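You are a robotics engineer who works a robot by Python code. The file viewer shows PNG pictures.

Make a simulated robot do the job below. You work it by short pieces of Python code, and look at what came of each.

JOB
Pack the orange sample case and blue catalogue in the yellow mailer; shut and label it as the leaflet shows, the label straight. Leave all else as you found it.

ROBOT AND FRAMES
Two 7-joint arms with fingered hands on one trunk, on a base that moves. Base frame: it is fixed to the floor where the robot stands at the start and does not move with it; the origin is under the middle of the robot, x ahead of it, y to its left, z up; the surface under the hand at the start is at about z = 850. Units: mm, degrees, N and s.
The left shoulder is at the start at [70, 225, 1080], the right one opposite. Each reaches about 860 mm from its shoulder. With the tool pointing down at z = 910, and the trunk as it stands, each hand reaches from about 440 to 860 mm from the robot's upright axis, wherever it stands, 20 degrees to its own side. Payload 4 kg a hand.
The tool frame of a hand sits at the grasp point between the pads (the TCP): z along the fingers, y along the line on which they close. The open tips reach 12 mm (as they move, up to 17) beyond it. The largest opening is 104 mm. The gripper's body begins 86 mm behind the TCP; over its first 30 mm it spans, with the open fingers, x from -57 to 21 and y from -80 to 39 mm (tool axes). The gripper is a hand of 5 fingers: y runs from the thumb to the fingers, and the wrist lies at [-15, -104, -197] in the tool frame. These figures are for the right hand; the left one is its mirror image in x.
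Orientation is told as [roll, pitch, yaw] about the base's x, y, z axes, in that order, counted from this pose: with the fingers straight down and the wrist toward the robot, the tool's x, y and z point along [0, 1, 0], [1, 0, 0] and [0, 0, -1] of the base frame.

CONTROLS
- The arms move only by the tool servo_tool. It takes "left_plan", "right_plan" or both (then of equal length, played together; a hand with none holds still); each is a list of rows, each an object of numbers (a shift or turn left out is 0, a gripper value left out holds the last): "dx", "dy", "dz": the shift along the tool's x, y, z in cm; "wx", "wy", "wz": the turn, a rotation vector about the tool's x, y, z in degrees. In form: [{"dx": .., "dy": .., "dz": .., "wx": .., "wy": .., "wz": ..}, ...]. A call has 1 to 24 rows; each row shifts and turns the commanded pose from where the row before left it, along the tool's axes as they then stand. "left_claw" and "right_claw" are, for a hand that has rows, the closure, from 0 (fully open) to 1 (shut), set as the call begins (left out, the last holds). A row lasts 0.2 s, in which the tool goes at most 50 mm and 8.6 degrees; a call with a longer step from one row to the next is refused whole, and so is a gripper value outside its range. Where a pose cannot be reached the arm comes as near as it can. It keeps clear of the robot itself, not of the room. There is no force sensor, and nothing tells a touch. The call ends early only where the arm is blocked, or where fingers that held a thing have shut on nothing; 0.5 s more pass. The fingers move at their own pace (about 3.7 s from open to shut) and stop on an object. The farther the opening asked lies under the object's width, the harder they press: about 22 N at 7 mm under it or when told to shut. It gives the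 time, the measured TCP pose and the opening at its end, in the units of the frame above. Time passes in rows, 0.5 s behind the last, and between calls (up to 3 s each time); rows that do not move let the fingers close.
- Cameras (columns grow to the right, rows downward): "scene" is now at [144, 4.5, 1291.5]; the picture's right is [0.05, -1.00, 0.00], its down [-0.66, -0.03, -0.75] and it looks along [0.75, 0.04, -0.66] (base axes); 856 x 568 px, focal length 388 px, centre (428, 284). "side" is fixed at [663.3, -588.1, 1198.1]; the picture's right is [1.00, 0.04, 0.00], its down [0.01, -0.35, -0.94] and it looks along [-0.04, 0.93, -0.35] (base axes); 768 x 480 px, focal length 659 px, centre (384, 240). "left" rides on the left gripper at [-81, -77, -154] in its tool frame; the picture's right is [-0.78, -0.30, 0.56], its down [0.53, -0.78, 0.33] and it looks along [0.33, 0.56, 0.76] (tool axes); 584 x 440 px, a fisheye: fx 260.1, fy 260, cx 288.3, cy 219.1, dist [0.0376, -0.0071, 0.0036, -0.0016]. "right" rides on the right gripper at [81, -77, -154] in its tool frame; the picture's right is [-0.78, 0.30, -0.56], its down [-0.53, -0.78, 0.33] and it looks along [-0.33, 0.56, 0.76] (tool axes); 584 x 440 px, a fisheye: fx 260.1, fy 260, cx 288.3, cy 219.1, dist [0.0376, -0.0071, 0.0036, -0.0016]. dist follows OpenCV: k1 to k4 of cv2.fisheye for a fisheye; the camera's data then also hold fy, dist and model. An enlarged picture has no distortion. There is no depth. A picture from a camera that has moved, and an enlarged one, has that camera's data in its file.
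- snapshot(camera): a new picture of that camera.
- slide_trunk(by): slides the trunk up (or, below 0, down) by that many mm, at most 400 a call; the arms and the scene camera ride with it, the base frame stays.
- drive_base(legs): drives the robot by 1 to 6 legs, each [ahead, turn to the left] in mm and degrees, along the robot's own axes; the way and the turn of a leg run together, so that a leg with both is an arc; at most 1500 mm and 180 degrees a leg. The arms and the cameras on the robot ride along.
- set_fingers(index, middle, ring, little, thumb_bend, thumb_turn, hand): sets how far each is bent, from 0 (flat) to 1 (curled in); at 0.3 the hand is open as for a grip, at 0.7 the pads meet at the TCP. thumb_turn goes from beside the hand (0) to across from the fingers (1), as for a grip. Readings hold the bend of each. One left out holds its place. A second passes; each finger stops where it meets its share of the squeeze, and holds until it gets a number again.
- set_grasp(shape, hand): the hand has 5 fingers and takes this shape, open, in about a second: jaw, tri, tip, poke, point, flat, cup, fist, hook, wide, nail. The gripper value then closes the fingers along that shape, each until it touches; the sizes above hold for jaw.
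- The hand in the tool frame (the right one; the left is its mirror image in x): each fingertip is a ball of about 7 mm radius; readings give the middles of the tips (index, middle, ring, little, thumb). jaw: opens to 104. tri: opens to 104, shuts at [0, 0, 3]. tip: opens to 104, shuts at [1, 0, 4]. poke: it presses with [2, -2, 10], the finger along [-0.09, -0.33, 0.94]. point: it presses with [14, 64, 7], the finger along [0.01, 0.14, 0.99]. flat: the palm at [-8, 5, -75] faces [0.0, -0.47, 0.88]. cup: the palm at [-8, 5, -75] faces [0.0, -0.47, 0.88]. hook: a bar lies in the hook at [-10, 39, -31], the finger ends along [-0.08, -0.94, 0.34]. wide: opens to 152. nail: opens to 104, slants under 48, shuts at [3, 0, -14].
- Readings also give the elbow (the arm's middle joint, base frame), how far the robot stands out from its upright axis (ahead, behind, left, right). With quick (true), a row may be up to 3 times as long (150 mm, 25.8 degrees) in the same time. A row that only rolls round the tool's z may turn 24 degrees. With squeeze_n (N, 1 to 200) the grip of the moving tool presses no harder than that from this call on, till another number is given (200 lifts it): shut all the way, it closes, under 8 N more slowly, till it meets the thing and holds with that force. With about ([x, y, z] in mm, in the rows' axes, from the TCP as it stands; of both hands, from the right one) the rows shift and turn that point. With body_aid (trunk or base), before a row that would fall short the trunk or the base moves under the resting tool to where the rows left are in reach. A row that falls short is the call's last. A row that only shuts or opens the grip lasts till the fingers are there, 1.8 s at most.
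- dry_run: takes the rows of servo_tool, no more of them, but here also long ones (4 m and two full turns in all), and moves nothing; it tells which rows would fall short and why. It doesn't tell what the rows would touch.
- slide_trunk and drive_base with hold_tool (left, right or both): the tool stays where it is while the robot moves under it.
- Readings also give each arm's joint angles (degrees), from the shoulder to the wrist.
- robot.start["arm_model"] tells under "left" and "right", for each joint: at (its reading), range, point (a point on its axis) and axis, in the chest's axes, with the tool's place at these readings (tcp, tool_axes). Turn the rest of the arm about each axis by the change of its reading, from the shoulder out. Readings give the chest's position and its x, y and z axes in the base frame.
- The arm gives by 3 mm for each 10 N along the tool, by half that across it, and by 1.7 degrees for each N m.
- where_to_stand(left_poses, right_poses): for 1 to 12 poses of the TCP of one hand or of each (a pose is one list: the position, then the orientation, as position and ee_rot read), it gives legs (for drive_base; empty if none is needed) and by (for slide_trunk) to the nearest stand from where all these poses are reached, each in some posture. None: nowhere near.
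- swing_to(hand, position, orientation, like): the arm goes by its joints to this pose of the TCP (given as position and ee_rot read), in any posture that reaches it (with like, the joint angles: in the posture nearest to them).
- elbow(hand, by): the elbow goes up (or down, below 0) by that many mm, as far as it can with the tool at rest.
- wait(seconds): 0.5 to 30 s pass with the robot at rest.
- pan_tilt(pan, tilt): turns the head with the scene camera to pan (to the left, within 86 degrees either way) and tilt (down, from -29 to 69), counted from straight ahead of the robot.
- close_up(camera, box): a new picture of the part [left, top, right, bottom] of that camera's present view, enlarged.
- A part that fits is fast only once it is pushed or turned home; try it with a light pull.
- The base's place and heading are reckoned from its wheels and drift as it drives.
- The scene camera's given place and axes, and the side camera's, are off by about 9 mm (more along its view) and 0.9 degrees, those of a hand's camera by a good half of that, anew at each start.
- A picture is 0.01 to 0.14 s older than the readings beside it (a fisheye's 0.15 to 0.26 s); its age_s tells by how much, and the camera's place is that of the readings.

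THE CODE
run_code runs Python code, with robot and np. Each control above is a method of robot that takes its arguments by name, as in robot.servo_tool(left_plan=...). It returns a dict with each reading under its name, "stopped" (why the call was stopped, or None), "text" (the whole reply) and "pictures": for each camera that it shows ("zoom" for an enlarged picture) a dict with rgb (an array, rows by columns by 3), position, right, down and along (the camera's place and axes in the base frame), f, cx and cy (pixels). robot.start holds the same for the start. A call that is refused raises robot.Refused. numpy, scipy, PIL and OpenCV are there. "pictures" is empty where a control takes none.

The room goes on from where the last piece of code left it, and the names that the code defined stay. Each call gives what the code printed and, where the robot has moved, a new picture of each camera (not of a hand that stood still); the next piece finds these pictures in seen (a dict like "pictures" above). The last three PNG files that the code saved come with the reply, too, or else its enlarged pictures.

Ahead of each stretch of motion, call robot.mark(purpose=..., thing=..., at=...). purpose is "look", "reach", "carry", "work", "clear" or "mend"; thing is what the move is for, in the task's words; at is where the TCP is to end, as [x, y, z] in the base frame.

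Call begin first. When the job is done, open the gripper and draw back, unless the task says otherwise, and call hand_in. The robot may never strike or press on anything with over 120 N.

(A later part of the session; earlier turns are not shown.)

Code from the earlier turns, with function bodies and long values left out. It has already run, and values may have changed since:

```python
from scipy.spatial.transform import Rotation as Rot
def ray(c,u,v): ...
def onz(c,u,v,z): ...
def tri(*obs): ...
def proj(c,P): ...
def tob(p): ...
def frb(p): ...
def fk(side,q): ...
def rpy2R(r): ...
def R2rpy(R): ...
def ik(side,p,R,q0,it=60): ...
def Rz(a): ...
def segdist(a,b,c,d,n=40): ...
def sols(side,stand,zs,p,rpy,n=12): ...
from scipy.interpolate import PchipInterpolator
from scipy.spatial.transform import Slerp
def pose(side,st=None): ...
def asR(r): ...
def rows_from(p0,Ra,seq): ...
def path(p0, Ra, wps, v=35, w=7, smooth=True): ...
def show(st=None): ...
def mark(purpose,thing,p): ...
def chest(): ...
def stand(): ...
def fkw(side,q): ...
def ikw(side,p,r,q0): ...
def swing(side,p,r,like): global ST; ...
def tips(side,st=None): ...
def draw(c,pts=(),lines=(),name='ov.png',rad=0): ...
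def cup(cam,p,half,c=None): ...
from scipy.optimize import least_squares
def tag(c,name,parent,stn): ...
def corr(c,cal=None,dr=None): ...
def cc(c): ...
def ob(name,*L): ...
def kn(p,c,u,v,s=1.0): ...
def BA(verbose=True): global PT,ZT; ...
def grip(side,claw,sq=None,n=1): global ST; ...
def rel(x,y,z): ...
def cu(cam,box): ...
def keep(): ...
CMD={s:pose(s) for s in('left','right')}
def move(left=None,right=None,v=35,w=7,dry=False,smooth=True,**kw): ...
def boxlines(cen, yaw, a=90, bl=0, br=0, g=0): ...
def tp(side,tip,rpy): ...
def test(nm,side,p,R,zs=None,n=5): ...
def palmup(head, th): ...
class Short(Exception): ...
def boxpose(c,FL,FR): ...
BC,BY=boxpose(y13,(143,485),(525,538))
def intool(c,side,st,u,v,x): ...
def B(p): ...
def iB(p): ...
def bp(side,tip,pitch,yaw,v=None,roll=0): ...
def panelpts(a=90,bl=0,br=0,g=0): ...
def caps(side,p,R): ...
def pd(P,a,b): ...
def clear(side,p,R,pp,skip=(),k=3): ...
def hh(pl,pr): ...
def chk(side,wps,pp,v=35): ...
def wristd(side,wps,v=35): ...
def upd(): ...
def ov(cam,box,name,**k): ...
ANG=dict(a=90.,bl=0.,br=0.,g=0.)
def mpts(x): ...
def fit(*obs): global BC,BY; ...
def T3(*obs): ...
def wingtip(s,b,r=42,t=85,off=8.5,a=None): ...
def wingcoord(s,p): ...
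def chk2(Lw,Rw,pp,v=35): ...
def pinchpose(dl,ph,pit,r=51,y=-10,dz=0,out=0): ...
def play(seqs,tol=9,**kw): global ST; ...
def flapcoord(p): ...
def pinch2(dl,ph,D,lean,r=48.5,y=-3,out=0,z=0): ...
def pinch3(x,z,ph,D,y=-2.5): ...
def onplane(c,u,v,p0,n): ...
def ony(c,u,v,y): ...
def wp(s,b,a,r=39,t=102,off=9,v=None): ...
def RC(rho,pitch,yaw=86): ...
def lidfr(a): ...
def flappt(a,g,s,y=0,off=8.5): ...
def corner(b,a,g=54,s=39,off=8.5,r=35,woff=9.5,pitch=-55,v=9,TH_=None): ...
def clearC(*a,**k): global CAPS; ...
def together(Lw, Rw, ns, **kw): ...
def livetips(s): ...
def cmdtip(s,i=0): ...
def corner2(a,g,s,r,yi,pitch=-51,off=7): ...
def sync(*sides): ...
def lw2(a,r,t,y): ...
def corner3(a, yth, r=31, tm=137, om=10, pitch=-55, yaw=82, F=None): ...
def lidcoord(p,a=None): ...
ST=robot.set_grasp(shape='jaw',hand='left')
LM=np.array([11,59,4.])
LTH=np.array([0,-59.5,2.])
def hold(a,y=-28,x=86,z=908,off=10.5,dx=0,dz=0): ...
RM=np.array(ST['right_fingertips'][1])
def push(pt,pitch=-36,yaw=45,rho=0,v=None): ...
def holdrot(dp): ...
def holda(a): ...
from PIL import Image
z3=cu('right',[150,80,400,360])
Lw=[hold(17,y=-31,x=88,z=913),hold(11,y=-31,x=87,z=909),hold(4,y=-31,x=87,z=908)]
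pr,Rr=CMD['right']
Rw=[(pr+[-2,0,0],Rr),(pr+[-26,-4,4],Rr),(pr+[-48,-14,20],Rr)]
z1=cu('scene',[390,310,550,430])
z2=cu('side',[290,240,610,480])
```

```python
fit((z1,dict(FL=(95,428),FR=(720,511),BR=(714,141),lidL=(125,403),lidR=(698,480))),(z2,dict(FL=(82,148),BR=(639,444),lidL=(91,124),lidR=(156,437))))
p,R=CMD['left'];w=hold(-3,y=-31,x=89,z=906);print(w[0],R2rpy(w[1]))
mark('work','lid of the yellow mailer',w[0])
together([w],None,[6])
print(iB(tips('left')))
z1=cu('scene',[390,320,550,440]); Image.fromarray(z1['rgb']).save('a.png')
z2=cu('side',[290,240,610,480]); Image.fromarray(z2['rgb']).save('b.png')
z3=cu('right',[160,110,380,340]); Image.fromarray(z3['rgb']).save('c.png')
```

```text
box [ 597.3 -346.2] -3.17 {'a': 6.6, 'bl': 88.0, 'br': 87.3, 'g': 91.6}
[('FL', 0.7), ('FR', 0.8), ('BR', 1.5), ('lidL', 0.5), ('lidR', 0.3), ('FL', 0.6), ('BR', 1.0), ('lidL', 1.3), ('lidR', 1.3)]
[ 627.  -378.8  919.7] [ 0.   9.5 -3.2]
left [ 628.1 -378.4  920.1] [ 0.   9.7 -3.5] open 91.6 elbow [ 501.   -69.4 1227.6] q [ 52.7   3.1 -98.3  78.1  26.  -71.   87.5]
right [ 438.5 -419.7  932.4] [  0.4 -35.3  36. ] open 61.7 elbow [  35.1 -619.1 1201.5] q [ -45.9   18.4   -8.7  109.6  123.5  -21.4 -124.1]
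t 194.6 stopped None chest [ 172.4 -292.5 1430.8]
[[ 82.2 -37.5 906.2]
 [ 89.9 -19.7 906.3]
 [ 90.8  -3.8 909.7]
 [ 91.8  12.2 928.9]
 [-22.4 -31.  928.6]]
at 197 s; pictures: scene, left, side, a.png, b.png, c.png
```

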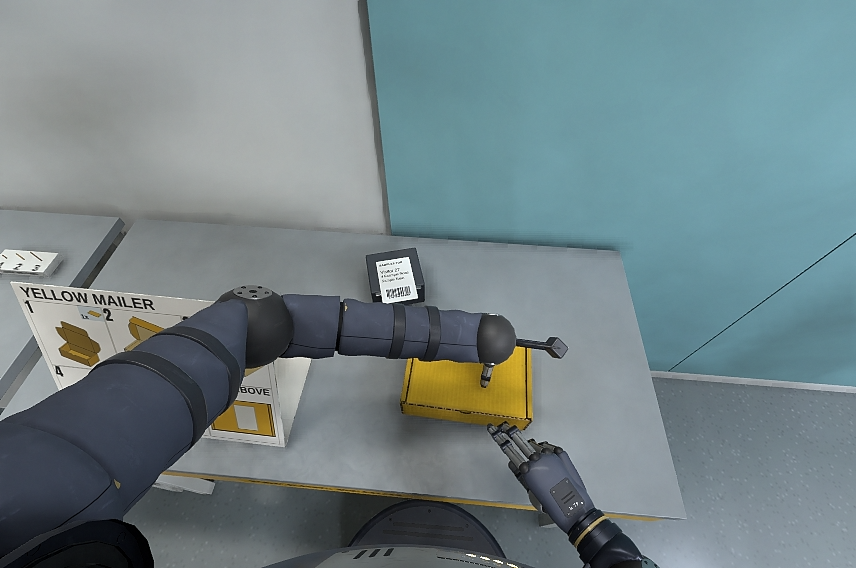

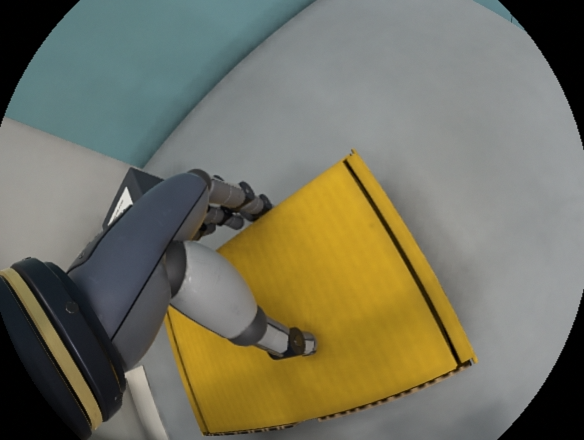

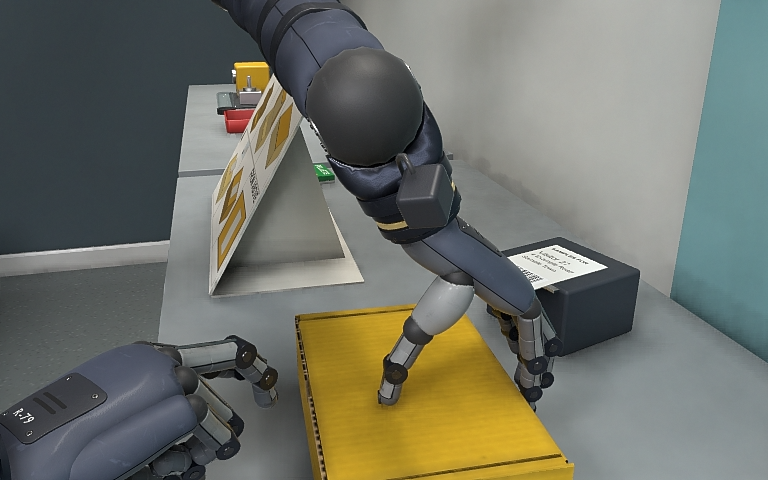

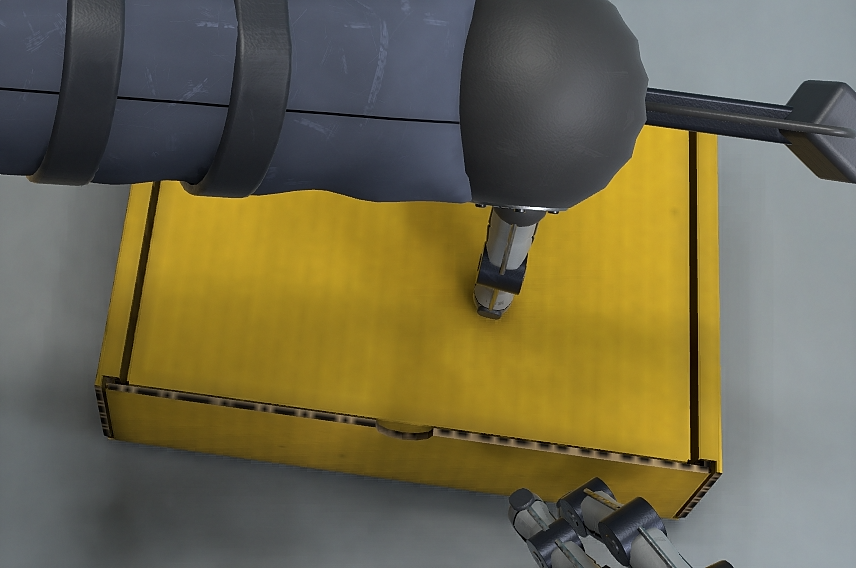

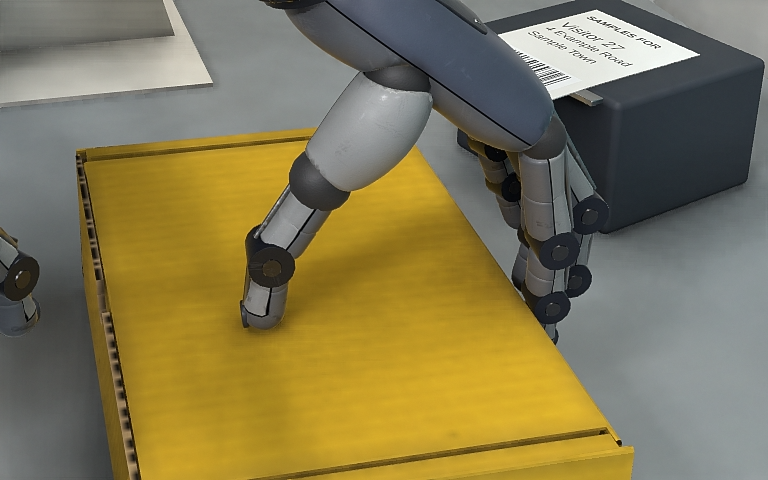

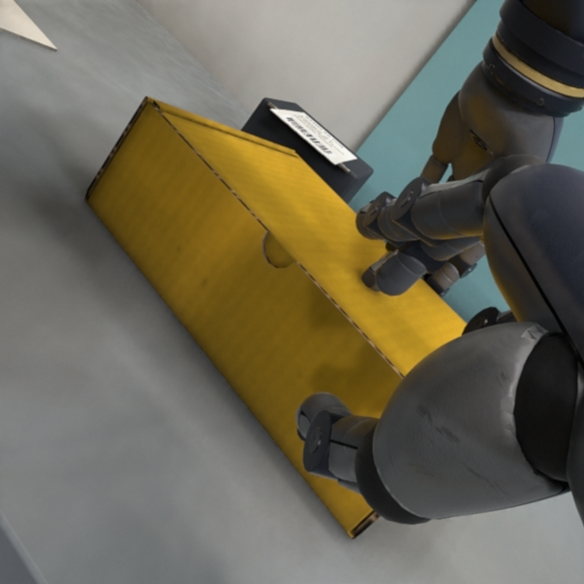

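```python
fit((z1,dict(FL=(95,386),FR=(722,473),lidL=(130,383),lidR=(690,462))),(z2,dict(FL=(76,151),BR=(633,448),lidL=(85,162))),(z3,dict(FL=(146,97))))
am=robot.start['arm_model']['right']
print([ (j['range']) for j in am['joints']] if 'joints' in am else am)
print(ST['text'])
```

```text
box [ 594.2 -346.8] -3.2 {'a': -0.6, 'bl': 88.0, 'br': 87.3, 'g': 91.6}
[('FL', 1.6), ('FR', 0.6), ('lidL', 0.5), ('lidR', 1.5), ('FL', 0.5), ('BR', 1.4), ('lidL', 1.0), ('FL', 1.7)]
{'at': [74.37, 34.36, -40.2, 113.91, 54.23, -115.17, 52.27], 'range': [[-66.0, 170.0], [-23.0, 147.0], [-147.0, 147.0], [2.0, 144.0], [-164.0, 164.0], [-115.0, 115.0], [-172.0, 172.0]], 'point': [[69.8, -155.0, 0.1], [69.8, -225.0, 0.1], [148.5, -280.9, -21.9], [343.3, -400.6, -60.5], [380.8, -335.6, 7.3], [420.2, -184.7, 149.2], [453.3, -184.7, 105.3]], 'axis': [[0.0, -1.0, 0.0], [-0.2692, 0.0, -0.9631], [0.795, -0.5644, -0.2223], [-0.2415, -0.6305, 0.7376], [0.1865, 0.7158, 0.6729], [0.6315, -0.6121, 0.476], [0.6019, -0.0001, -0.7986]], 'slides': [False, False, False, False, False, False, False], 'tcp': [524.6, -169.8, -48.0], 'tool_axes': [[0.0002, 1.0, 0.0], [1.0, -0.0002, 0.0], [0.0, 0.0, -1.0]]}
t: 194.6
left_position: [709.1, -186.9, 920.1]
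left_ee_rot: [0.0, 9.7, 12.8]
left_opening: 91.6
left_shape: jaw
left_bend: [0.35, 0.3, 0.3, 0.3, 0.38, 0.97]
left_fingertips: [[-6.7, 51.2, 5.3], [11.1, 58.7, 4.0], [27.0, 58.9, 0.5], [43.0, 56.6, -18.6], [-0.8, -55.7, 0.9]]
left_joint angles: [52.7, 3.1, -98.3, 78.1, 26.0, -71.0, 87.5]
left_elbow: [500.3, 74.0, 1227.6]
right_position: [538.7, -279.8, 932.4]
right_ee_rot: [0.4, -35.3, 52.3]
right_opening: 61.7
right_shape: fingers
right_bend: [0.25, 0.35, 0.95, 0.96, 0.67, 1.0]
right_fingertips: [[7.1, 66.6, -0.4], [-10.6, 53.3, 4.0], [-25.2, -6.8, -55.2], [-35.4, -8.1, -62.2], [-1.6, -9.9, 1.6]]
right_joint angles: [-45.9, 18.4, -8.7, 109.6, 123.5, -21.4, -124.1]
right_elbow: [207.5, -584.4, 1201.5]
left joints allow a turn about the tool's z of: [60.0, -50.0]
trunk travel left (down, up): [-926.0, 14.0]
robot x, y, heading: [246.7, -230.8, 16.6]
stands out: [536.0, 270.0, 308.0, 392.0]
chest position: [247.6, -232.3, 1430.8]
chest axes: [[0.9582, 0.286, 0.0], [-0.286, 0.9582, -0.0001], [0.0, 0.0001, 1.0]]
head pan, tilt: [4.1, 55.0]
at 197 s; pictures: none, as the robot has not moved
```

```python
LN=np.array([738.4,-199.8,924.5]);LH=16.0;Ld=Rz(LH)@[1,0,0]
PK=LN+12*Ld
stn,z=stand();print(stn,z)
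np.set_printoptions(precision=0,suppress=True)
for zz in (1430,1330):
  for nm,p,R in [('pre',PK-50*Ld,palmup(16,0)),('pick',PK,palmup(16,0)),('pick0',PK,palmup(0,0)),('put',np.array([480,-364,957]),palmup(-3,19)),('put594',np.array([548,-364,957]),palmup(-19,19))]:
    S=sols('right',stn,zz,p,R,12)
    S.sort(key=lambda s:s[1][3][2])
    print(zz,nm,len(S))
    for s in S[::max(1,len(S)//4)]: print('   ',s[0],'elbow',s[1][3],'wrist',s[1][5])
np.set_printoptions(precision=1,suppress=True)
```

```text
(np.float64(172.44891381075726), np.float64(-292.455846454623), np.float64(0.31911800453363887)) 1430.8
1430 pre 9
    [  22.    3.  -71.   69.  -31.  -48. -105.] elbow [ 372. -512. 1125.] wrist [ 508. -250. 1029.]
    [ 29.   4. -83.  69. -26. -52. -95.] elbow [ 407. -521. 1143.] wrist [ 508. -250. 1029.]
    [ 34.   5. -91.  69. -22. -54. -89.] elbow [ 429. -522. 1157.] wrist [ 508. -250. 1029.]
    [  42.    4. -103.   69.  -16.  -57.  -80.] elbow [ 460. -517. 1180.] wrist [ 508. -250. 1029.]
    [  53.   -1. -121.   69.   -6.  -59.  -65.] elbow [ 499. -493. 1222.] wrist [ 508. -250. 1029.]
1430 pick 8
    [ 37.  -1. -88.  57. -20. -47. -91.] elbow [ 442. -490. 1167.] wrist [ 556. -237. 1029.]
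    [  51.   -4. -114.   57.   -6.  -50.  -72.] elbow [ 492. -476. 1216.] wrist [ 556. -237. 1029.]
    [  55.   -6. -122.   57.   -2.  -50.  -66.] elbow [ 503. -465. 1232.] wrist [ 556. -237. 1029.]
    [  62.  -12. -139.   57.    7.  -50.  -53.] elbow [ 518. -435. 1265.] wrist [ 556. -237. 1029.]
1430 pick0 11
    [  20.  -18.  -47.   44.  -53.  -47. -100.] elbow [ 363. -398. 1146.] wrist [ 553. -182. 1029.]
    [ 24. -16. -57.  44. -45. -50. -96.] elbow [ 380. -410. 1148.] wrist [ 553. -182. 1029.]
    [ 34. -12. -82.  45. -24. -57. -84.] elbow [ 425. -428. 1168.] wrist [ 553. -182. 1029.]
    [  54.  -17. -128.   45.   13.  -59.  -60.] elbow [ 485. -404. 1235.] wrist [ 553. -182. 1029.]
    [  58.  -21. -140.   45.   23.  -57.  -53.] elbow [ 491. -387. 1254.] wrist [ 553. -182. 1029.]
    [  59.  -23. -145.   45.   27.  -56.  -51.] elbow [ 492. -379. 1261.] wrist [ 553. -182. 1029.]
1430 put 8
    [  -4.   24.  -69.  117.  -28.  -84. -105.] elbow [ 228. -635. 1122.] wrist [ 329. -341. 1120.]
    [-25.  12. -47. 117. 143.  71.  54.] elbow [ 118. -570. 1129.] wrist [ 329. -341. 1120.]
    [  39.   23. -115.  117.   -4.  -96.  -65.] elbow [ 433. -627. 1182.] wrist [ 329. -341. 1120.]
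    [  66.   -0. -145.  118.   20.  -91.  -28.] elbow [ 539. -502. 1282.] wrist [ 329. -341. 1120.]
1430 put594 12
    [  8.  16. -68. 107. -20. -94. -94.] elbow [ 298. -591. 1112.] wrist [ 409. -300. 1120.]
    [ 28.  20. -90. 107.  -4. -98. -74.] elbow [ 393. -609. 1150.] wrist [ 409. -300. 1120.]
    [ 33.  20. -95. 107.  -0. -98. -69.] elbow [ 415. -608. 1163.] wrist [ 409. -300. 1120.]
    [  57.   12. -122.  107.   20.  -94.  -43.] elbow [ 512. -566. 1243.] wrist [ 409. -300. 1120.]
1330 pre 8
    [  17.    3.  -60.   90.  -24.  -60. -126.] elbow [ 351. -518. 1017.] wrist [ 508. -250. 1029.]
    [ -7. -23. -25.  90. 147.  41.  11.] elbow [ 226. -380. 1030.] wrist [ 508. -250. 1029.]
    [ 40.  10. -88.  90. -12. -67. -99.] elbow [ 456. -552. 1079.] wrist [ 508. -250. 1029.]
    [  63.    5. -117.   90.    2.  -70.  -73.] elbow [ 534. -525. 1172.] wrist [ 508. -250. 1029.]
1330 pick 7
    [   7.  -17.  -31.   80.  -30.  -45. -156.] elbow [ 298. -409. 1023.] wrist [ 556. -237. 1029.]
    [  4. -22. -26.  80. 148.  42.  18.] elbow [ 284. -387. 1029.] wrist [ 556. -237. 1029.]
    [  4. -23. -24.  80. 148.  41.  16.] elbow [ 282. -382. 1031.] wrist [ 556. -237. 1029.]
    [ 48.   6. -92.  80.  -5. -62. -96.] elbow [ 489. -529. 1109.] wrist [ 556. -237. 1029.]
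    [  63.    2. -114.   80.    5.  -62.  -77.] elbow [ 535. -510. 1175.] wrist [ 556. -237. 1029.]
    [  84.  -16. -147.   80.   22.  -55.  -43.] elbow [ 554. -415. 1283.] wrist [ 556. -237. 1029.]
    [  84.  -16. -147.   80.   22.  -55.  -43.] elbow [ 554. -415. 1283.] wrist [ 556. -237. 1029.]
1330 pick0 11
    [  16.  -16.  -45.   70.  -43.  -60. -121.] elbow [ 344. -411. 1033.] wrist [ 553. -182. 1029.]
    [  31.   -7.  -69.   70.  -24.  -70. -104.] elbow [ 417. -460. 1055.] wrist [ 553. -182. 1029.]
    [ 43.  -4. -86.  70. -10. -74. -91.] elbow [ 469. -474. 1092.] wrist [ 553. -182. 1029.]
    [  61.   -7. -112.   70.   11.  -74.  -70.] elbow [ 525. -458. 1168.] wrist [ 553. -182. 1029.]
    [  71.  -12. -127.   70. -157.   70.  121.] elbow [ 541. -430. 1216.] wrist [ 553. -182. 1029.]
    [  82.  -23. -146.   70.   39.  -62.  -44.] elbow [ 537. -376. 1271.] wrist [ 553. -182. 1029.]
1330 put 12
    [ -14.   16.  -59.  134.  -34.  -95. -126.] elbow [ 176. -591. 1015.] wrist [ 329. -341. 1120.]
    [  30.   25.  -97.  134.   -7. -111.  -83.] elbow [ 396. -639. 1063.] wrist [ 328. -341. 1120.]
    [  65.   12. -127.  134. -160.  107.  136.] elbow [ 533. -567. 1179.] wrist [ 329. -341. 1120.]
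    [  71.    7. -131.  134.   25. -104.  -36.] elbow [ 550. -540. 1208.] wrist [ 328. -341. 1120.]
1330 put594 9
    [ -13.   -4.  -44.  122.  -41.  -94. -131.] elbow [ 181. -479. 1008.] wrist [ 409. -300. 1120.]
    [  30.   19.  -83.  122.   -1. -114.  -81.] elbow [ 407. -604. 1057.] wrist [ 409. -300. 1120.]
    [  35.   19.  -87.  122.    3. -114.  -76.] elbow [ 426. -606. 1069.] wrist [ 409. -300. 1120.]
    [  67.   13. -116.  122.   31. -104.  -43.] elbow [ 539. -573. 1193.] wrist [ 409. -300. 1120.]
    [  94.   -8. -139.  122.   50.  -80.  -16.] elbow [ 569. -457. 1335.] wrist [ 409. -300. 1120.]
at 197 s; pictures: none, as the robot has not moved
```

```python
za=cu('scene',[355,240,445,312]); zb=cu('side',[480,220,650,330]); 
labc=[PT[k] for k in('labNL','labNR','labFR','labFL')];print(labc)
draw(cc(za),lines=[labc+labc[:1]],name='a.png');draw(cc(zb),lines=[labc+labc[:1]],name='b.png')
zc=cu('right',[235,130,315,195]);draw(cc(zc),lines=[labc+labc[:1]],name='c.png')
Ll=Rz(LH)@[0,1,0]
RP=palmup(2,0);PK=LN+7.5*Ld+8*Ll;PRE=PK-30*RP[:,2];print(PK,PRE)
q0=np.array(ST['right_joint angles']);HOV=PRE+[-25,-5,80]
qh,e=ikw('right',HOV,RP,[22,3,-71,69,-31,-48,-105]);print(qh,e)
for s in np.linspace(0,1,9):
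    q=q0+(qh-q0)*s;p,R,pts=fkw('right',q);print(round(s,2),p,'wrist',pts[5],'elb',pts[3],'cam',p+R@[81,-77,-154],'z',R[:,2],'y',R[:,1])
print(np.degrees(Rot.from_matrix(RP@CMD['right'][1].T).magnitude()))
```

```text
[array([ 727.6, -162.7,  924.5]), array([ 749.2, -236.9,  924. ]), array([ 858.3, -204.5,  925.1]), array([ 837.5, -131.6,  925.8])]
[ 743.4 -190.   924.5] [ 713.4 -191.1  924.5]
[  20.4   -4.6  -67.7   78.   -33.1  -70.5 -105.8] 6.0543211815750594e-05
0.0 [ 436.9 -418.2  932. ] wrist [ 285.2 -548.3 1032.4] elb [  32.3 -619.6 1198.1] cam [ 266.7 -442.9 1013.4] z [ 0.5  0.3 -0.8] y [0.7 0.5 0.6]
0.12 [ 442.6 -342.8  921. ] wrist [ 319.1 -501.3 1019.2] elb [  64.3 -601.1 1166.1] cam [ 275.5 -407.9  984.8] z [ 0.5  0.4 -0.8] y [0.4 0.7 0.6]
0.25 [ 442.7 -277.3  907.1] wrist [ 354.2 -452.  1014.9] elb [ 101.3 -582.3 1139.7] cam [ 292.4 -380.6  961.1] z [ 0.5  0.4 -0.8] y [0.1 0.9 0.5]
0.38 [ 444.9 -229.1  889.2] wrist [ 388.  -402.  1019.2] elb [ 142.4 -563.5 1119.6] cam [ 319.9 -361.4  944.8] z [ 0.5  0.4 -0.8] y [-0.2  0.9  0.3]
0.5 [ 459.4 -201.7  870.9] wrist [ 418.5 -352.7 1030.7] elb [ 186.3 -544.7 1106.5] cam [ 359.2 -348.   939.8] z [ 0.5  0.3 -0.8] y [-0.5  0.9  0.1]
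0.62 [ 494.7 -193.   861.2] wrist [ 444.2 -305.5 1047.7] elb [ 231.8 -526.  1100.6] cam [ 407.8 -336.9  950.2] z [ 0.6  0.2 -0.7] y [-0.6  0.7 -0.3]
0.75 [ 552.6 -195.8  873.2] wrist [ 464.4 -261.7 1067.9] elb [ 277.5 -507.4 1102.2] cam [ 459.7 -323.9  978.8] z [ 0.8  0.1 -0.6] y [-0.6  0.5 -0.6]
0.88 [ 623.7 -200.   919.4] wrist [ 479.5 -222.3 1088.9] elb [ 322.1 -489.2 1111. ] cam [ 505.8 -306.  1024.6] z [ 0.9  0.1 -0.4] y [-0.4  0.2 -0.9]
1.0 [ 688.4 -196.1 1004.5] wrist [ 490.8 -188.1 1108.9] elb [ 364.4 -471.3 1126.6] cam [ 537.3 -282.4 1081.5] z [1. 0. 0.] y [-0. -0. -1.]
164.75607184397307
at 201 s; pictures: a.png, b.png, c.png
```

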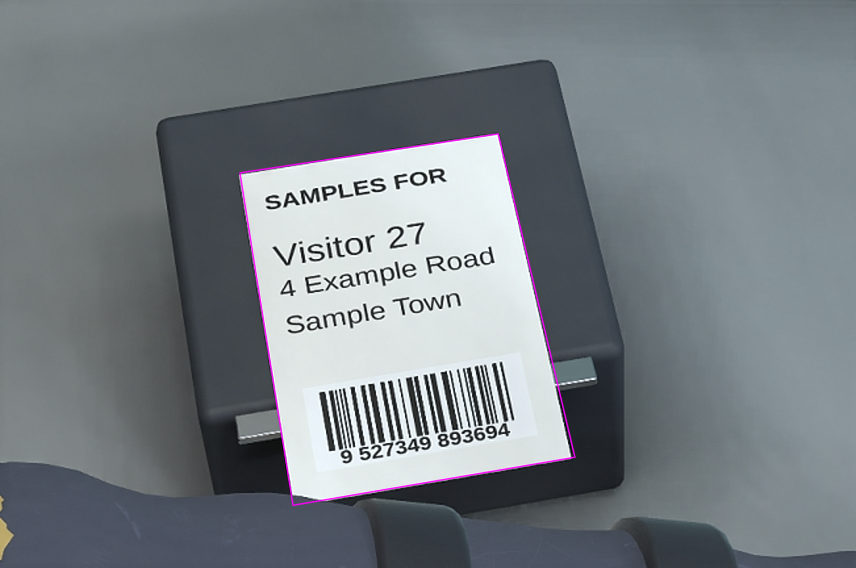

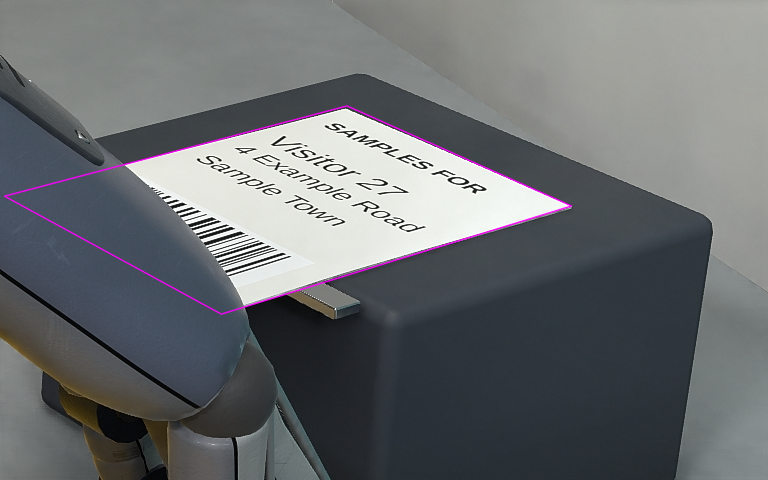

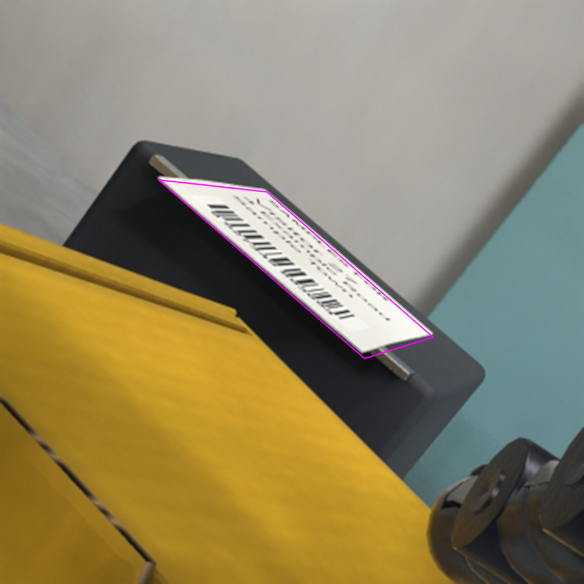

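```python
def seqs(Lw,Rw,ns):
    T=np.r_[0,np.cumsum(ns)];seq={}
    for s,W in(('left',Lw),('right',Rw)):
        if W is None:continue
        P=np.array([CMD[s][0]]+[w[0] for w in W]);Rs=[CMD[s][1]]+[asR(w[1]) for w in W];f=PchipInterpolator(T,P);sl=Slerp(T,Rot.from_matrix(Rs))
        seq[s]=[(f(t),sl(t).as_matrix()) for t in range(1,T[-1]+1)]
    return seq
def balls(side,p,R,pts):
    m=np.array([-1,1,1]) if side=='left' else np.ones(3)
    H=[([-10,45,-10],30),([-20,25,-60],38),([-15,-15,-85],42),([0,-50,-15],20),([0,-45,-70],25),([-15,-55,-135],45),([-15,-104,-197],50),([81,-77,-154],30),([95,-90,-175],28)]
    o=[(p+R@(np.array(c)*m),r) for c,r in H]
    o+=[(pts[3]+(pts[5]-pts[3])*t,52) for t in(0,.2,.4,.6,.8)]+[(pts[1]+(pts[3]-pts[1])*t,55) for t in(.3,.55,.8)]
    return o
def leafd(c):
    a=np.array([444,852.]);b=np.array([596,1113.]);q=c[[0,2]];t=np.clip((q-a)@(b-a)/((b-a)@(b-a)),0,1)
    return np.hypot(np.linalg.norm(q-a-t*(b-a)),max(0,-17-c[1]))
def simul(S,every=3):
    q={s:np.array(ST[s+'_joint angles']) for s in('left','right')};n=len(next(iter(S.values())))
    for i in range(n):
        Bs={};E={}
        for s in q:
            p,R=S[s][i] if s in S else CMD[s];q[s],E[s]=ikw(s,p,R,q[s]);Bs[s]=balls(s,p,R,fkw(s,q[s])[2])
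        d=min((np.linalg.norm(a-b)-r1-r2,i1,i2) for i1,(a,r1) in enumerate(Bs['left']) for i2,(b,r2) in enumerate(Bs['right']))
        if i%every==every-1 or i==n-1: print(i,'gap %.0f'%d[0],d[1:],'leaf %.0f'%min(leafd(c)-r for c,r in Bs['left']),'L',q['left'].round(),'R',q['right'].round(),'e %.3f %.3f'%(E['left'],E['right']))
    for s in S:
        r=rows_from(*CMD[s],S[s]);print(s,'max step',max(np.linalg.norm([x['dx'],x['dy'],x['dz']]) for x in r),max(np.linalg.norm([x['wx'],x['wy'],x['wz']]) for x in r))
def dry(S):
    n=len(next(iter(S.values())));idx=np.unique(np.linspace(0,n-1,min(n,24)).round().astype(int))
    print(robot.dry_run(**{s+'_plan':rows_from(*CMD[s],[q[i] for i in idx]) for s,q in S.items()})['text'][:900])
PK[2]=925.3;PRE=PK-30*RP[:,2];HOV=PRE+[-22,-3,75]
R0=CMD['right'][1];sl=Slerp([0,1],Rot.from_matrix([R0,RP]));print(sl(.5).as_matrix())
pl,Rl=CMD['left']
Lw=[(pl+[4,2,36],Rl),([625,-270,1080],[0,10,-35]),([612,-120,1170],[0,5,-72]),([610,-90,1180],[0,5,-80]),([610,-90,1180],[0,5,-80]),([610,-90,1180],[0,5,-80])]
Rw=[([438,-420,948],sl(.09).as_matrix()),([452,-402,995],sl(.33).as_matrix()),([520,-335,1020],sl(.62).as_matrix()),([610,-250,1018],sl(.82).as_matrix()),(HOV,RP),(PRE,RP)]
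ns=[4,6,6,4,5,7]
S=seqs(Lw,Rw,ns);simul(S,2);dry(S)
```

```text
[[-0.6  0.   0.8]
 [-0.2  1.  -0.2]
 [-0.8 -0.3 -0.6]]
1 gap 71 (3, 0) leaf 106 L [ 54.   3. -98.  79.  27. -72.  87.] R [ -46.   21.  -10.  112.  119.  -18. -126.] e 0.000 0.000
3 gap 73 (3, 0) leaf 108 L [ 56.   4. -97.  83.  28. -75.  87.] R [ -46.   27.  -14.  116.  114.  -11. -124.] e 0.001 0.000
5 gap 72 (3, 0) leaf 108 L [  57.    8. -101.   95.   16.  -84.   96.] R [ -34.   47.  -37.  122.  112.   13. -123.] e 0.000 0.000
7 gap 71 (7, 1) leaf 117 L [  60.   13. -105.  108.    4.  -95.  101.] R [ -20.   55.  -54.  128.  130.   28. -146.] e 0.000 0.000
9 gap 60 (7, 1) leaf 126 L [  63.   18. -111.  118.   -8. -104.  104.] R [ -10.   54.  -64.  132.  142.   38. -167.] e 0.000 0.000
11 gap 102 (7, 1) leaf 154 L [  72.   36. -117.  132.  -13.  -89.  102.] R [  24.   51.  -98.  134.  147.   60. -172.] e 0.000 0.000
13 gap 163 (8, 5) leaf 107 L [  83.   59. -125.  139.  -21.  -61.  100.] R [  52.   35. -123.  133.  159.   78. -172.] e 0.000 0.000
15 gap 190 (3, 1) leaf 68 L [  91.   76. -128.  137.  -29.  -29.  100.] R [  62.   21. -134.  127.  164.   85. -172.] e 0.000 0.088
17 gap 175 (3, 1) leaf 54 L [  93.   82. -127.  134.  -31.  -17.  100.] R [  69.   11. -142.  118.  164.   83. -172.] e 0.000 0.253
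19 gap 151 (3, 5) leaf 49 L [  93.   85. -124.  132.  -36.   -8.  104.] R [  74.    4. -147.  106.  164.   74. -172.] e 0.000 0.415
21 gap 118 (3, 5) leaf 49 L [  93.   85. -124.  132.  -36.   -8.  104.] R [  76.   -0. -147.   95.  164.   62. -172.] e 0.000 0.537
23 gap 99 (3, 6) leaf 49 L [  93.   85. -124.  132.  -36.   -8.  104.] R [  78.   -4. -147.   83.  164.   50. -172.] e 0.000 0.660
25 gap 95 (3, 6) leaf 49 L [  93.   85. -124.  132.  -36.   -8.  104.] R [  77.   -5. -147.   77.  164.   44. -172.] e 0.000 0.722
27 gap 99 (3, 6) leaf 49 L [  93.   85. -124.  132.  -36.   -8.  104.] R [  73.   -6. -147.   71.  164.   42. -172.] e 0.000 0.711
29 gap 109 (3, 6) leaf 49 L [  93.   85. -124.  132.  -36.   -8.  104.] R [  68.   -8. -147.   64.  164.   41. -172.] e 0.000 0.698
31 gap 127 (3, 6) leaf 49 L [  93.   85. -124.  132.  -36.   -8.  104.] R [  62.  -10. -147.   54.  164.   39. -172.] e 0.000 0.686
left max step 3.4935101406327473 6.305876079873783
right max step 3.4350794787829235 8.237803592198654
every row is in reach
left fingertips at the last pose, as now bent (base frame): [[652.0, 56.0, 1207.0], [661.0, 70.0, 1207.0], [667.0, 85.0, 1211.0], [664.0, 104.0, 1227.0], [570.0, 109.0, 1148.0]]
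right fingertips at the last pose, as now bent (base frame): [[740.0, 10.0, 857.0], [738.0, 29.0, 870.0], [678.0, 24.0, 930.0], [668.0, 32.0, 931.0], [739.0, 19.0, 933.0]]
at 203 s; pictures: scene, side
```

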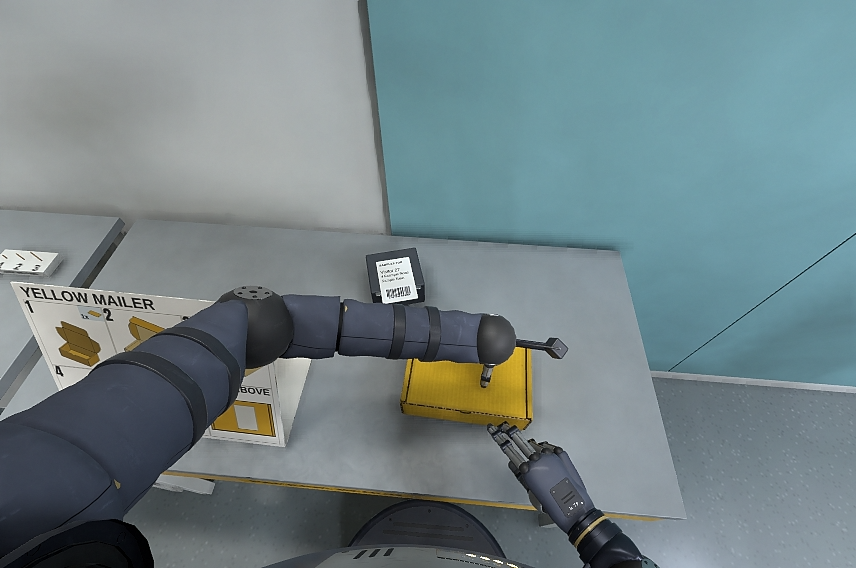

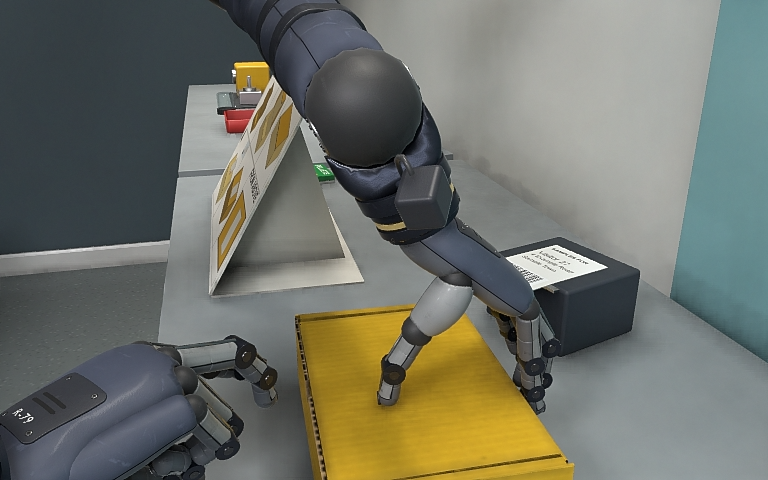

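```python
qp,e=ikw('right',PRE,RP,qh);print(qp,e)
def rollpath(Pw,ns,ih):
    T=np.r_[0,np.cumsum(ns)];f=PchipInterpolator(T,np.array([CMD['right'][0]]+Pw));out=[]
    R00=fkw('right',q0)[1];dR=Rot.from_matrix(CMD['right'][1]@R00.T).as_rotvec()
    for t in range(1,T[-1]+1):
        if t>=T[ih]: out.append((f(t),RP));continue
        s=t/T[ih];s=0.8*s+0.2*(3*s*s-2*s**3);qi=q0+(qh-q0)*s;qi[5]=q0[5]+(qh[5]-q0[5])*min(1,1.6*s)
        r=least_squares(lambda d:np.r_[fkw('right',qi+np.r_[d,0,0,0])[0]-f(t),d*.05],np.zeros(4))
        R=fkw('right',qi+np.r_[r.x,0,0,0])[1];out.append((f(t),Rot.from_rotvec(dR*(1-s)).as_matrix()@R))
    return out
ns=[4,6,6,4,6,7]
Lw=[(pl+[4,2,36],Rl),([630,-270,1075],[0,10,-35]),([640,-130,1150],[0,0,-68]),([640,-95,1165],[0,-3,-75]),([640,-95,1165],[0,-3,-75]),([640,-95,1165],[0,-3,-75])]
S=seqs(Lw,None,ns)
S['right']=rollpath([[436,-410,938],[440,-350,965],[490,-275,1000],[575,-228,1008],HOV,PRE],ns,5)
simul(S,2);dry(S)
def boxd(c):
    q=iB(c);return np.linalg.norm(np.maximum([abs(q[0])-77.5,abs(q[1])-119,q[2]-922],0))
q=q0.copy();o=[]
for p,R in S['right']:
    q,e=ikw('right',p,R,q);Bs=balls('right',p,R,fkw('right',q)[2]);o.append((round(min(boxd(c)-r for c,r in Bs)),round(min(c[2]-r-851 for c,r in Bs))))
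print(o)
```

```text
[ 23.1 -10.4 -68.5  53.9 -37.9 -56.5 -93.5] 0.00011182482119215753
1 gap 74 (3, 0) leaf 106 L [ 54.   3. -98.  79.  27. -73.  87.] R [ -44.   22.  -10.  110.  119.  -24. -128.] e 0.000 0.000
3 gap 81 (3, 0) leaf 108 L [ 56.   4. -97.  83.  28. -75.  87.] R [ -41.   29.  -14.  111.  113.  -25. -129.] e 0.001 0.000
5 gap 89 (3, 0) leaf 108 L [  57.    8. -101.   95.   16.  -84.   96.] R [ -35.   37.  -22.  114.  103.  -24. -125.] e 0.000 0.000
7 gap 99 (8, 5) leaf 117 L [  60.   13. -105.  108.    4.  -94.  101.] R [ -26.   43.  -31.  117.   85.  -24. -115.] e 0.000 0.000
9 gap 73 (8, 5) leaf 124 L [  63.   19. -111.  117.   -8. -103.  104.] R [ -19.   42.  -37.  121.   66.  -33. -106.] e 0.000 0.000
11 gap 101 (8, 5) leaf 151 L [  70.   35. -117.  129.  -15.  -88.  104.] R [ -14.   38.  -40.  124.   51.  -44. -103.] e 0.000 0.000
13 gap 139 (7, 2) leaf 102 L [  79.   54. -123.  133.  -26.  -63.  106.] R [  -8.   32.  -45.  126.   38.  -55. -102.] e 0.000 0.000
15 gap 169 (7, 2) leaf 69 L [  83.   69. -125.  131.  -41.  -37.  114.] R [  -2.   25.  -50.  125.   26.  -65. -102.] e 0.000 0.000
17 gap 169 (3, 1) leaf 48 L [  83.   76. -122.  128.  -52.  -26.  124.] R [   3.   17.  -54.  120.   14.  -68. -102.] e 0.000 0.000
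19 gap 147 (3, 1) leaf 38 L [  80.   79. -117.  126.  -69.  -19.  140.] R [   8.   11.  -58.  112.    1.  -70. -103.] e 0.000 0.000
21 gap 121 (3, 2) leaf 38 L [  80.   79. -117.  126.  -69.  -19.  140.] R [  13.    5.  -61.  101.  -10.  -71. -104.] e 0.000 0.000
23 gap 97 (3, 5) leaf 38 L [  80.   79. -117.  126.  -69.  -19.  140.] R [  19.   -1.  -65.   88.  -22.  -71. -105.] e 0.000 0.000
25 gap 91 (3, 5) leaf 38 L [  80.   79. -117.  126.  -69.  -19.  140.] R [  22.   -5.  -70.   76.  -32.  -71. -104.] e 0.000 0.000
27 gap 93 (3, 6) leaf 38 L [  80.   79. -117.  126.  -69.  -19.  140.] R [  23.   -5.  -69.   72.  -32.  -68. -102.] e 0.000 0.001
29 gap 96 (3, 6) leaf 38 L [  80.   79. -117.  126.  -69.  -19.  140.] R [ 24.  -7. -70.  66. -33. -64. -99.] e 0.000 0.000
31 gap 108 (3, 6) leaf 38 L [  80.   79. -117.  126.  -69.  -19.  140.] R [ 24.  -9. -70.  58. -35. -60. -95.] e 0.000 0.000
32 gap 117 (3, 6) leaf 38 L [  80.   79. -117.  126.  -69.  -19.  140.] R [ 24. -10. -71.  54. -36. -57. -92.] e 0.000 0.000
left max step 3.21956057331618 6.305876079873783
right max step 2.6930695126694975 8.164239417294803
every row is in reach
left fingertips at the last pose, as now bent (base frame): [[682.0, 67.0, 1198.0], [690.0, 82.0, 1197.0], [694.0, 97.0, 1200.0], [688.0, 118.0, 1213.0], [600.0, 105.0, 1128.0]]
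right fingertips at the last pose, as now bent (base frame): [[740.0, 10.0, 857.0], [738.0, 29.0, 870.0], [678.0, 24.0, 930.0], [668.0, 32.0, 931.0], [739.0, 19.0, 933.0]]
[(36, 44), (40, 46), (45, 49), (49, 53), (54, 58), (60, 64), (63, 72), (60, 80), (58, 89), (59, 98), (60, 106), (64, 109), (69, 111), (75, 113), (75, 114), (67, 114), (56, 112), (44, 111), (39, 108), (39, 104), (37, 99), (37, 94), (36, 88), (34, 83), (32, 78), (28, 74), (27, 70), (26, 64), (24, 54), (23, 43), (20, 29), (19, 15), (12, -1)]
at 205 s; pictures: scene, side
```

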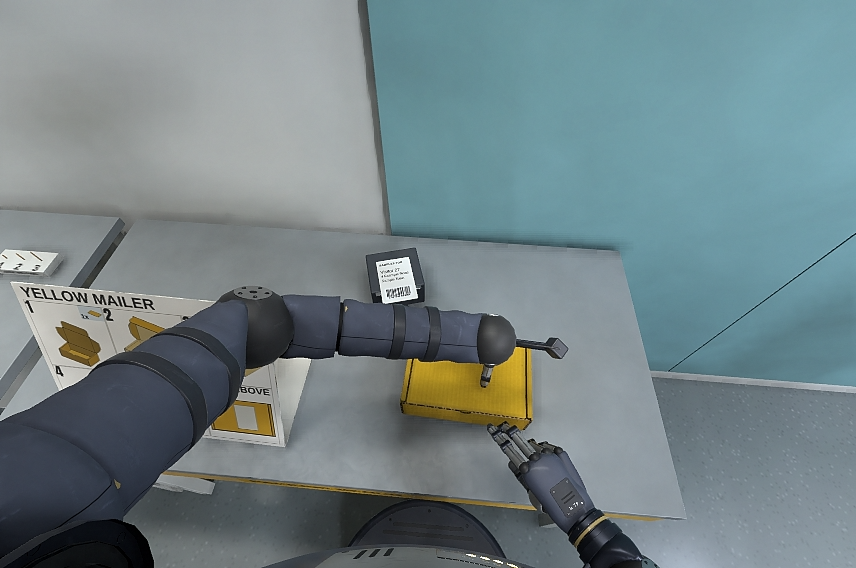

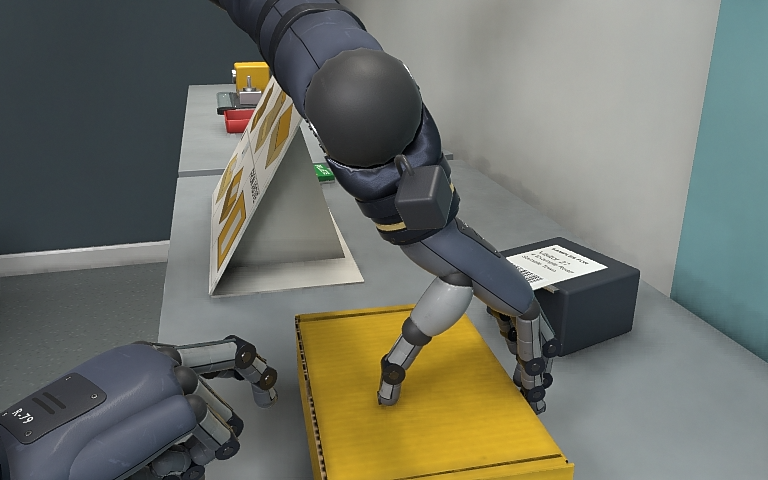

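```python
Lw=[(pl+[4,2,36],Rl),([630,-270,1075],[0,10,-35]),([636,-135,1150],[0,9,-65]),([636,-100,1165],[0,8,-72]),([636,-100,1165],[0,8,-72])]
SR=S['right'];S=seqs(Lw,None,ns[:5]);S['right']=SR[:26]
simul(S,5)
mark('reach','label',HOV)
play(S,right_claw=0.72)
print(ST['right_shape'],ST['right_bend'],ST['right_fingertips'])
z1=cu('scene',[390,320,550,440]); Image.fromarray(z1['rgb']).save('a.png')
z2=cu('side',[290,240,610,480]); Image.fromarray(z2['rgb']).save('b.png')
```

```text
4 gap 84 (3, 0) leaf 108 L [ 56.   5. -99.  88.  22. -79.  92.] R [ -39.   33.  -17.  113.  108.  -24. -127.] e 0.000 0.000
9 gap 73 (8, 5) leaf 124 L [  63.   19. -111.  117.   -8. -103.  104.] R [ -19.   42.  -37.  121.   66.  -33. -106.] e 0.000 0.000
14 gap 147 (7, 2) leaf 94 L [  84.   59. -123.  136.  -17.  -57.   97.] R [  -5.   28.  -47.  126.   32.  -60. -102.] e 0.000 0.000
19 gap 145 (7, 6) leaf 46 L [  92.   76. -126.  132.  -21.  -24.   93.] R [   8.   11.  -58.  112.    1.  -70. -103.] e 0.000 0.000
24 gap 88 (3, 5) leaf 46 L [  92.   76. -126.  132.  -21.  -24.   93.] R [  21.   -3.  -67.   81.  -27.  -71. -105.] e 0.000 0.000
25 gap 91 (3, 5) leaf 46 L [  92.   76. -126.  132.  -21.  -24.   93.] R [  22.   -5.  -70.   76.  -32.  -71. -104.] e 0.000 0.000
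left max step 3.2226744929743707 6.305876079873783
right max step 2.6930695126694975 8.164239417294803
left [ 635.6 -100.  1164.9] [  5.5 -29.4 -39.3] open 102.6 elbow [ 331.3  252.2 1415.7] q [  88.7   76.9 -122.   131.9  -20.   -23.1   91.3]
right [ 692.3 -192.4 1000.3] [  44.6   89.6 -133.2] open 29.3 elbow [ 402.6 -477.4 1140.8] q [ 28.1  -3.4 -77.3  75.8 -25.5 -73.6 -98.2]
t 213.0 stopped None chest [ 172.5 -291.9 1430.3]
tri [0.59, 0.59, 0.95, 0.96, 0.59, 1.0] [[8.9, 22.4, 4.3], [-9.1, 21.0, 4.3], [-25.2, -6.8, -55.2], [-37.1, -7.8, -61.6], [0.3, -22.2, 3.0]]
at 213 s; pictures: scene, right, left, side, a.png, b.png
```

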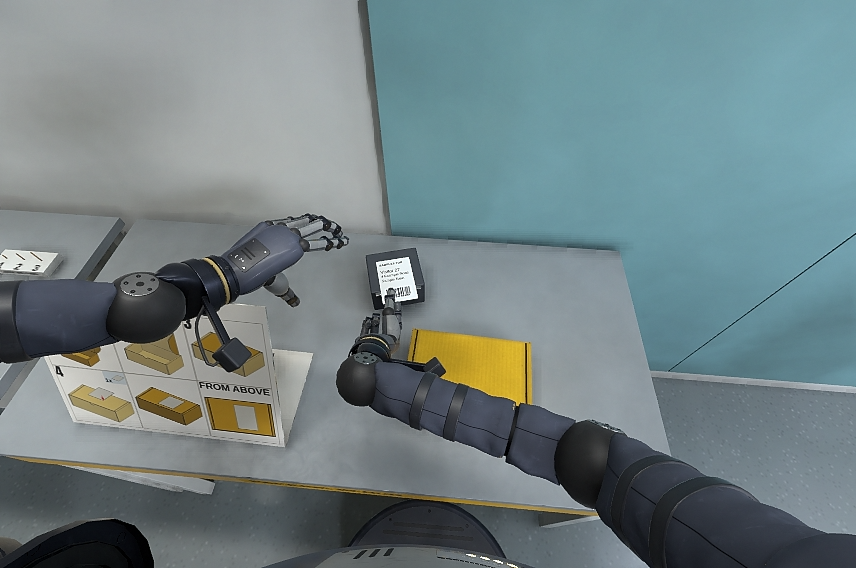

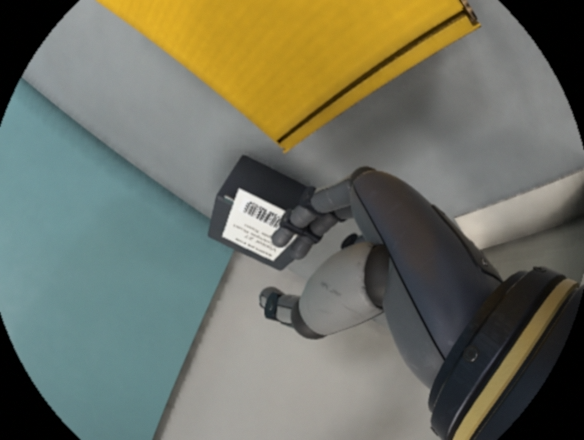

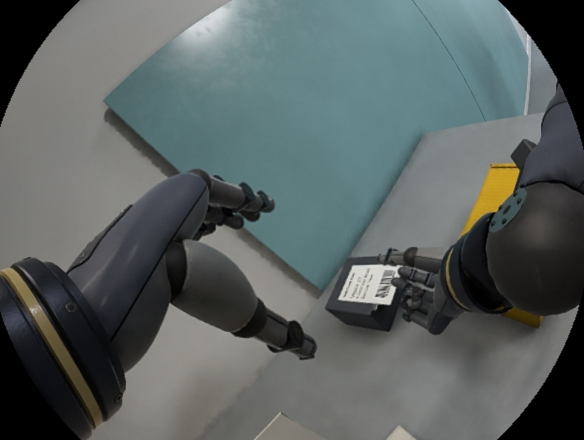

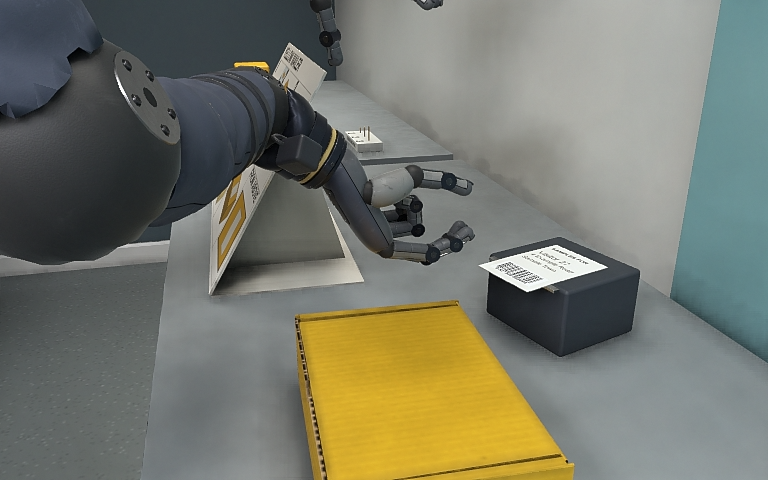

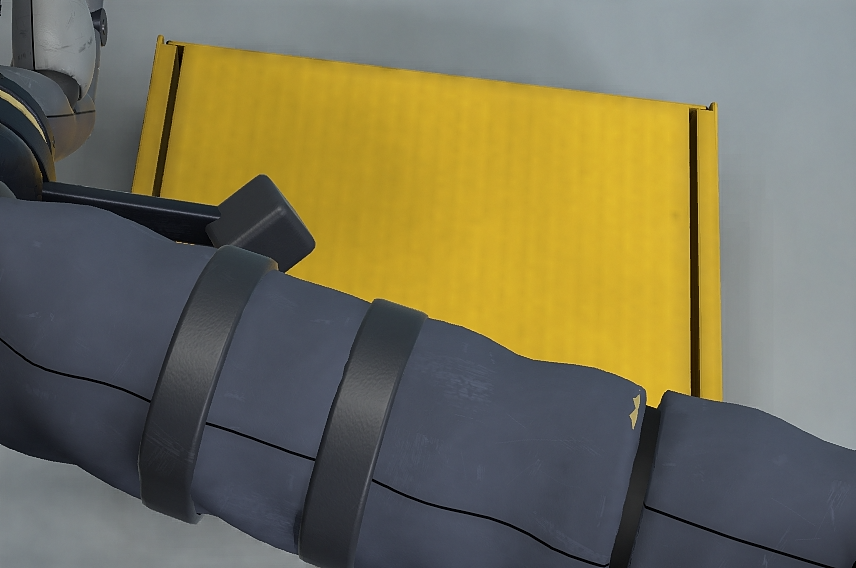

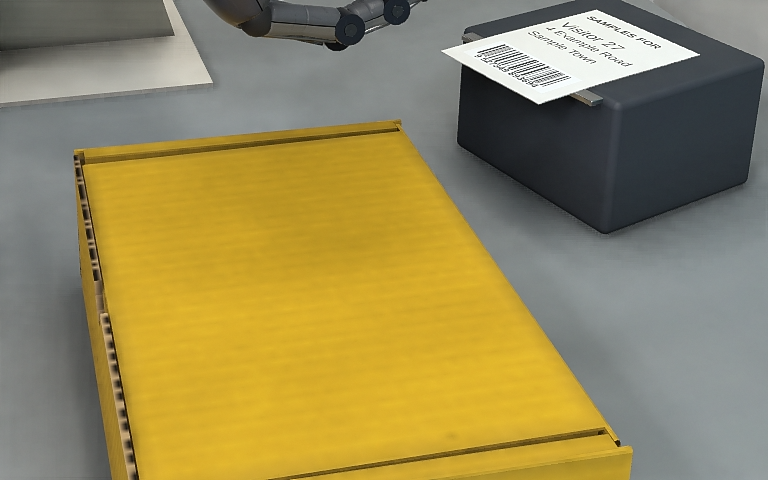

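```python
print(R2rpy(CMD['left'][1]),R2rpy(pose('left')[1]),ST['left_ee_rot'])
print(CMD['left'][1],pose('left')[1]);print(CMD['right'][1],pose('right')[1])
print([R2rpy(R) for p,R in S['left']][::3])
zb=cu('side',[330,150,570,300]);zc=cu('right',[210,160,330,330]);zd=cu('left',[325,235,455,345])
for z,n in((zb,'a.png'),(zc,'b.png'),(zd,'c.png')): draw(cc(z),pts=list(tips('right')),lines=[labc+labc[:1]],name=n)
```

```text
[  0.   8. -72.] [  5.5 -29.4 -39.3] [5.5, -29.4, -23.0]
[[ 0.6  0.7  0.4]
 [ 0.8 -0.5 -0.2]
 [ 0.1  0.5 -0.9]] [[ 0.1  0.5  0.9]
 [ 1.   0.2 -0.2]
 [-0.2  0.9 -0.4]]
[[ 0.  0.  1.]
 [-1.  0.  0.]
 [ 0. -1.  0.]] [[ 0.  -0.6  0.8]
 [-0.8 -0.5 -0.3]
 [ 0.6 -0.6 -0.5]]
[array([-30.9,  35.3, -49.2]), array([-30.9,  35.3, -49.2]), array([-13.9,  23.5, -39.9]), array([  0.,  10., -35.]), array([ -0.1,   9.5, -50. ]), array([  0.,   9., -65.]), array([ -0. ,   8.2, -70.3]), array([  0.,   8., -72.]), array([  0.,   8., -72.])]
at 213 s; pictures: a.png, b.png, c.png
```

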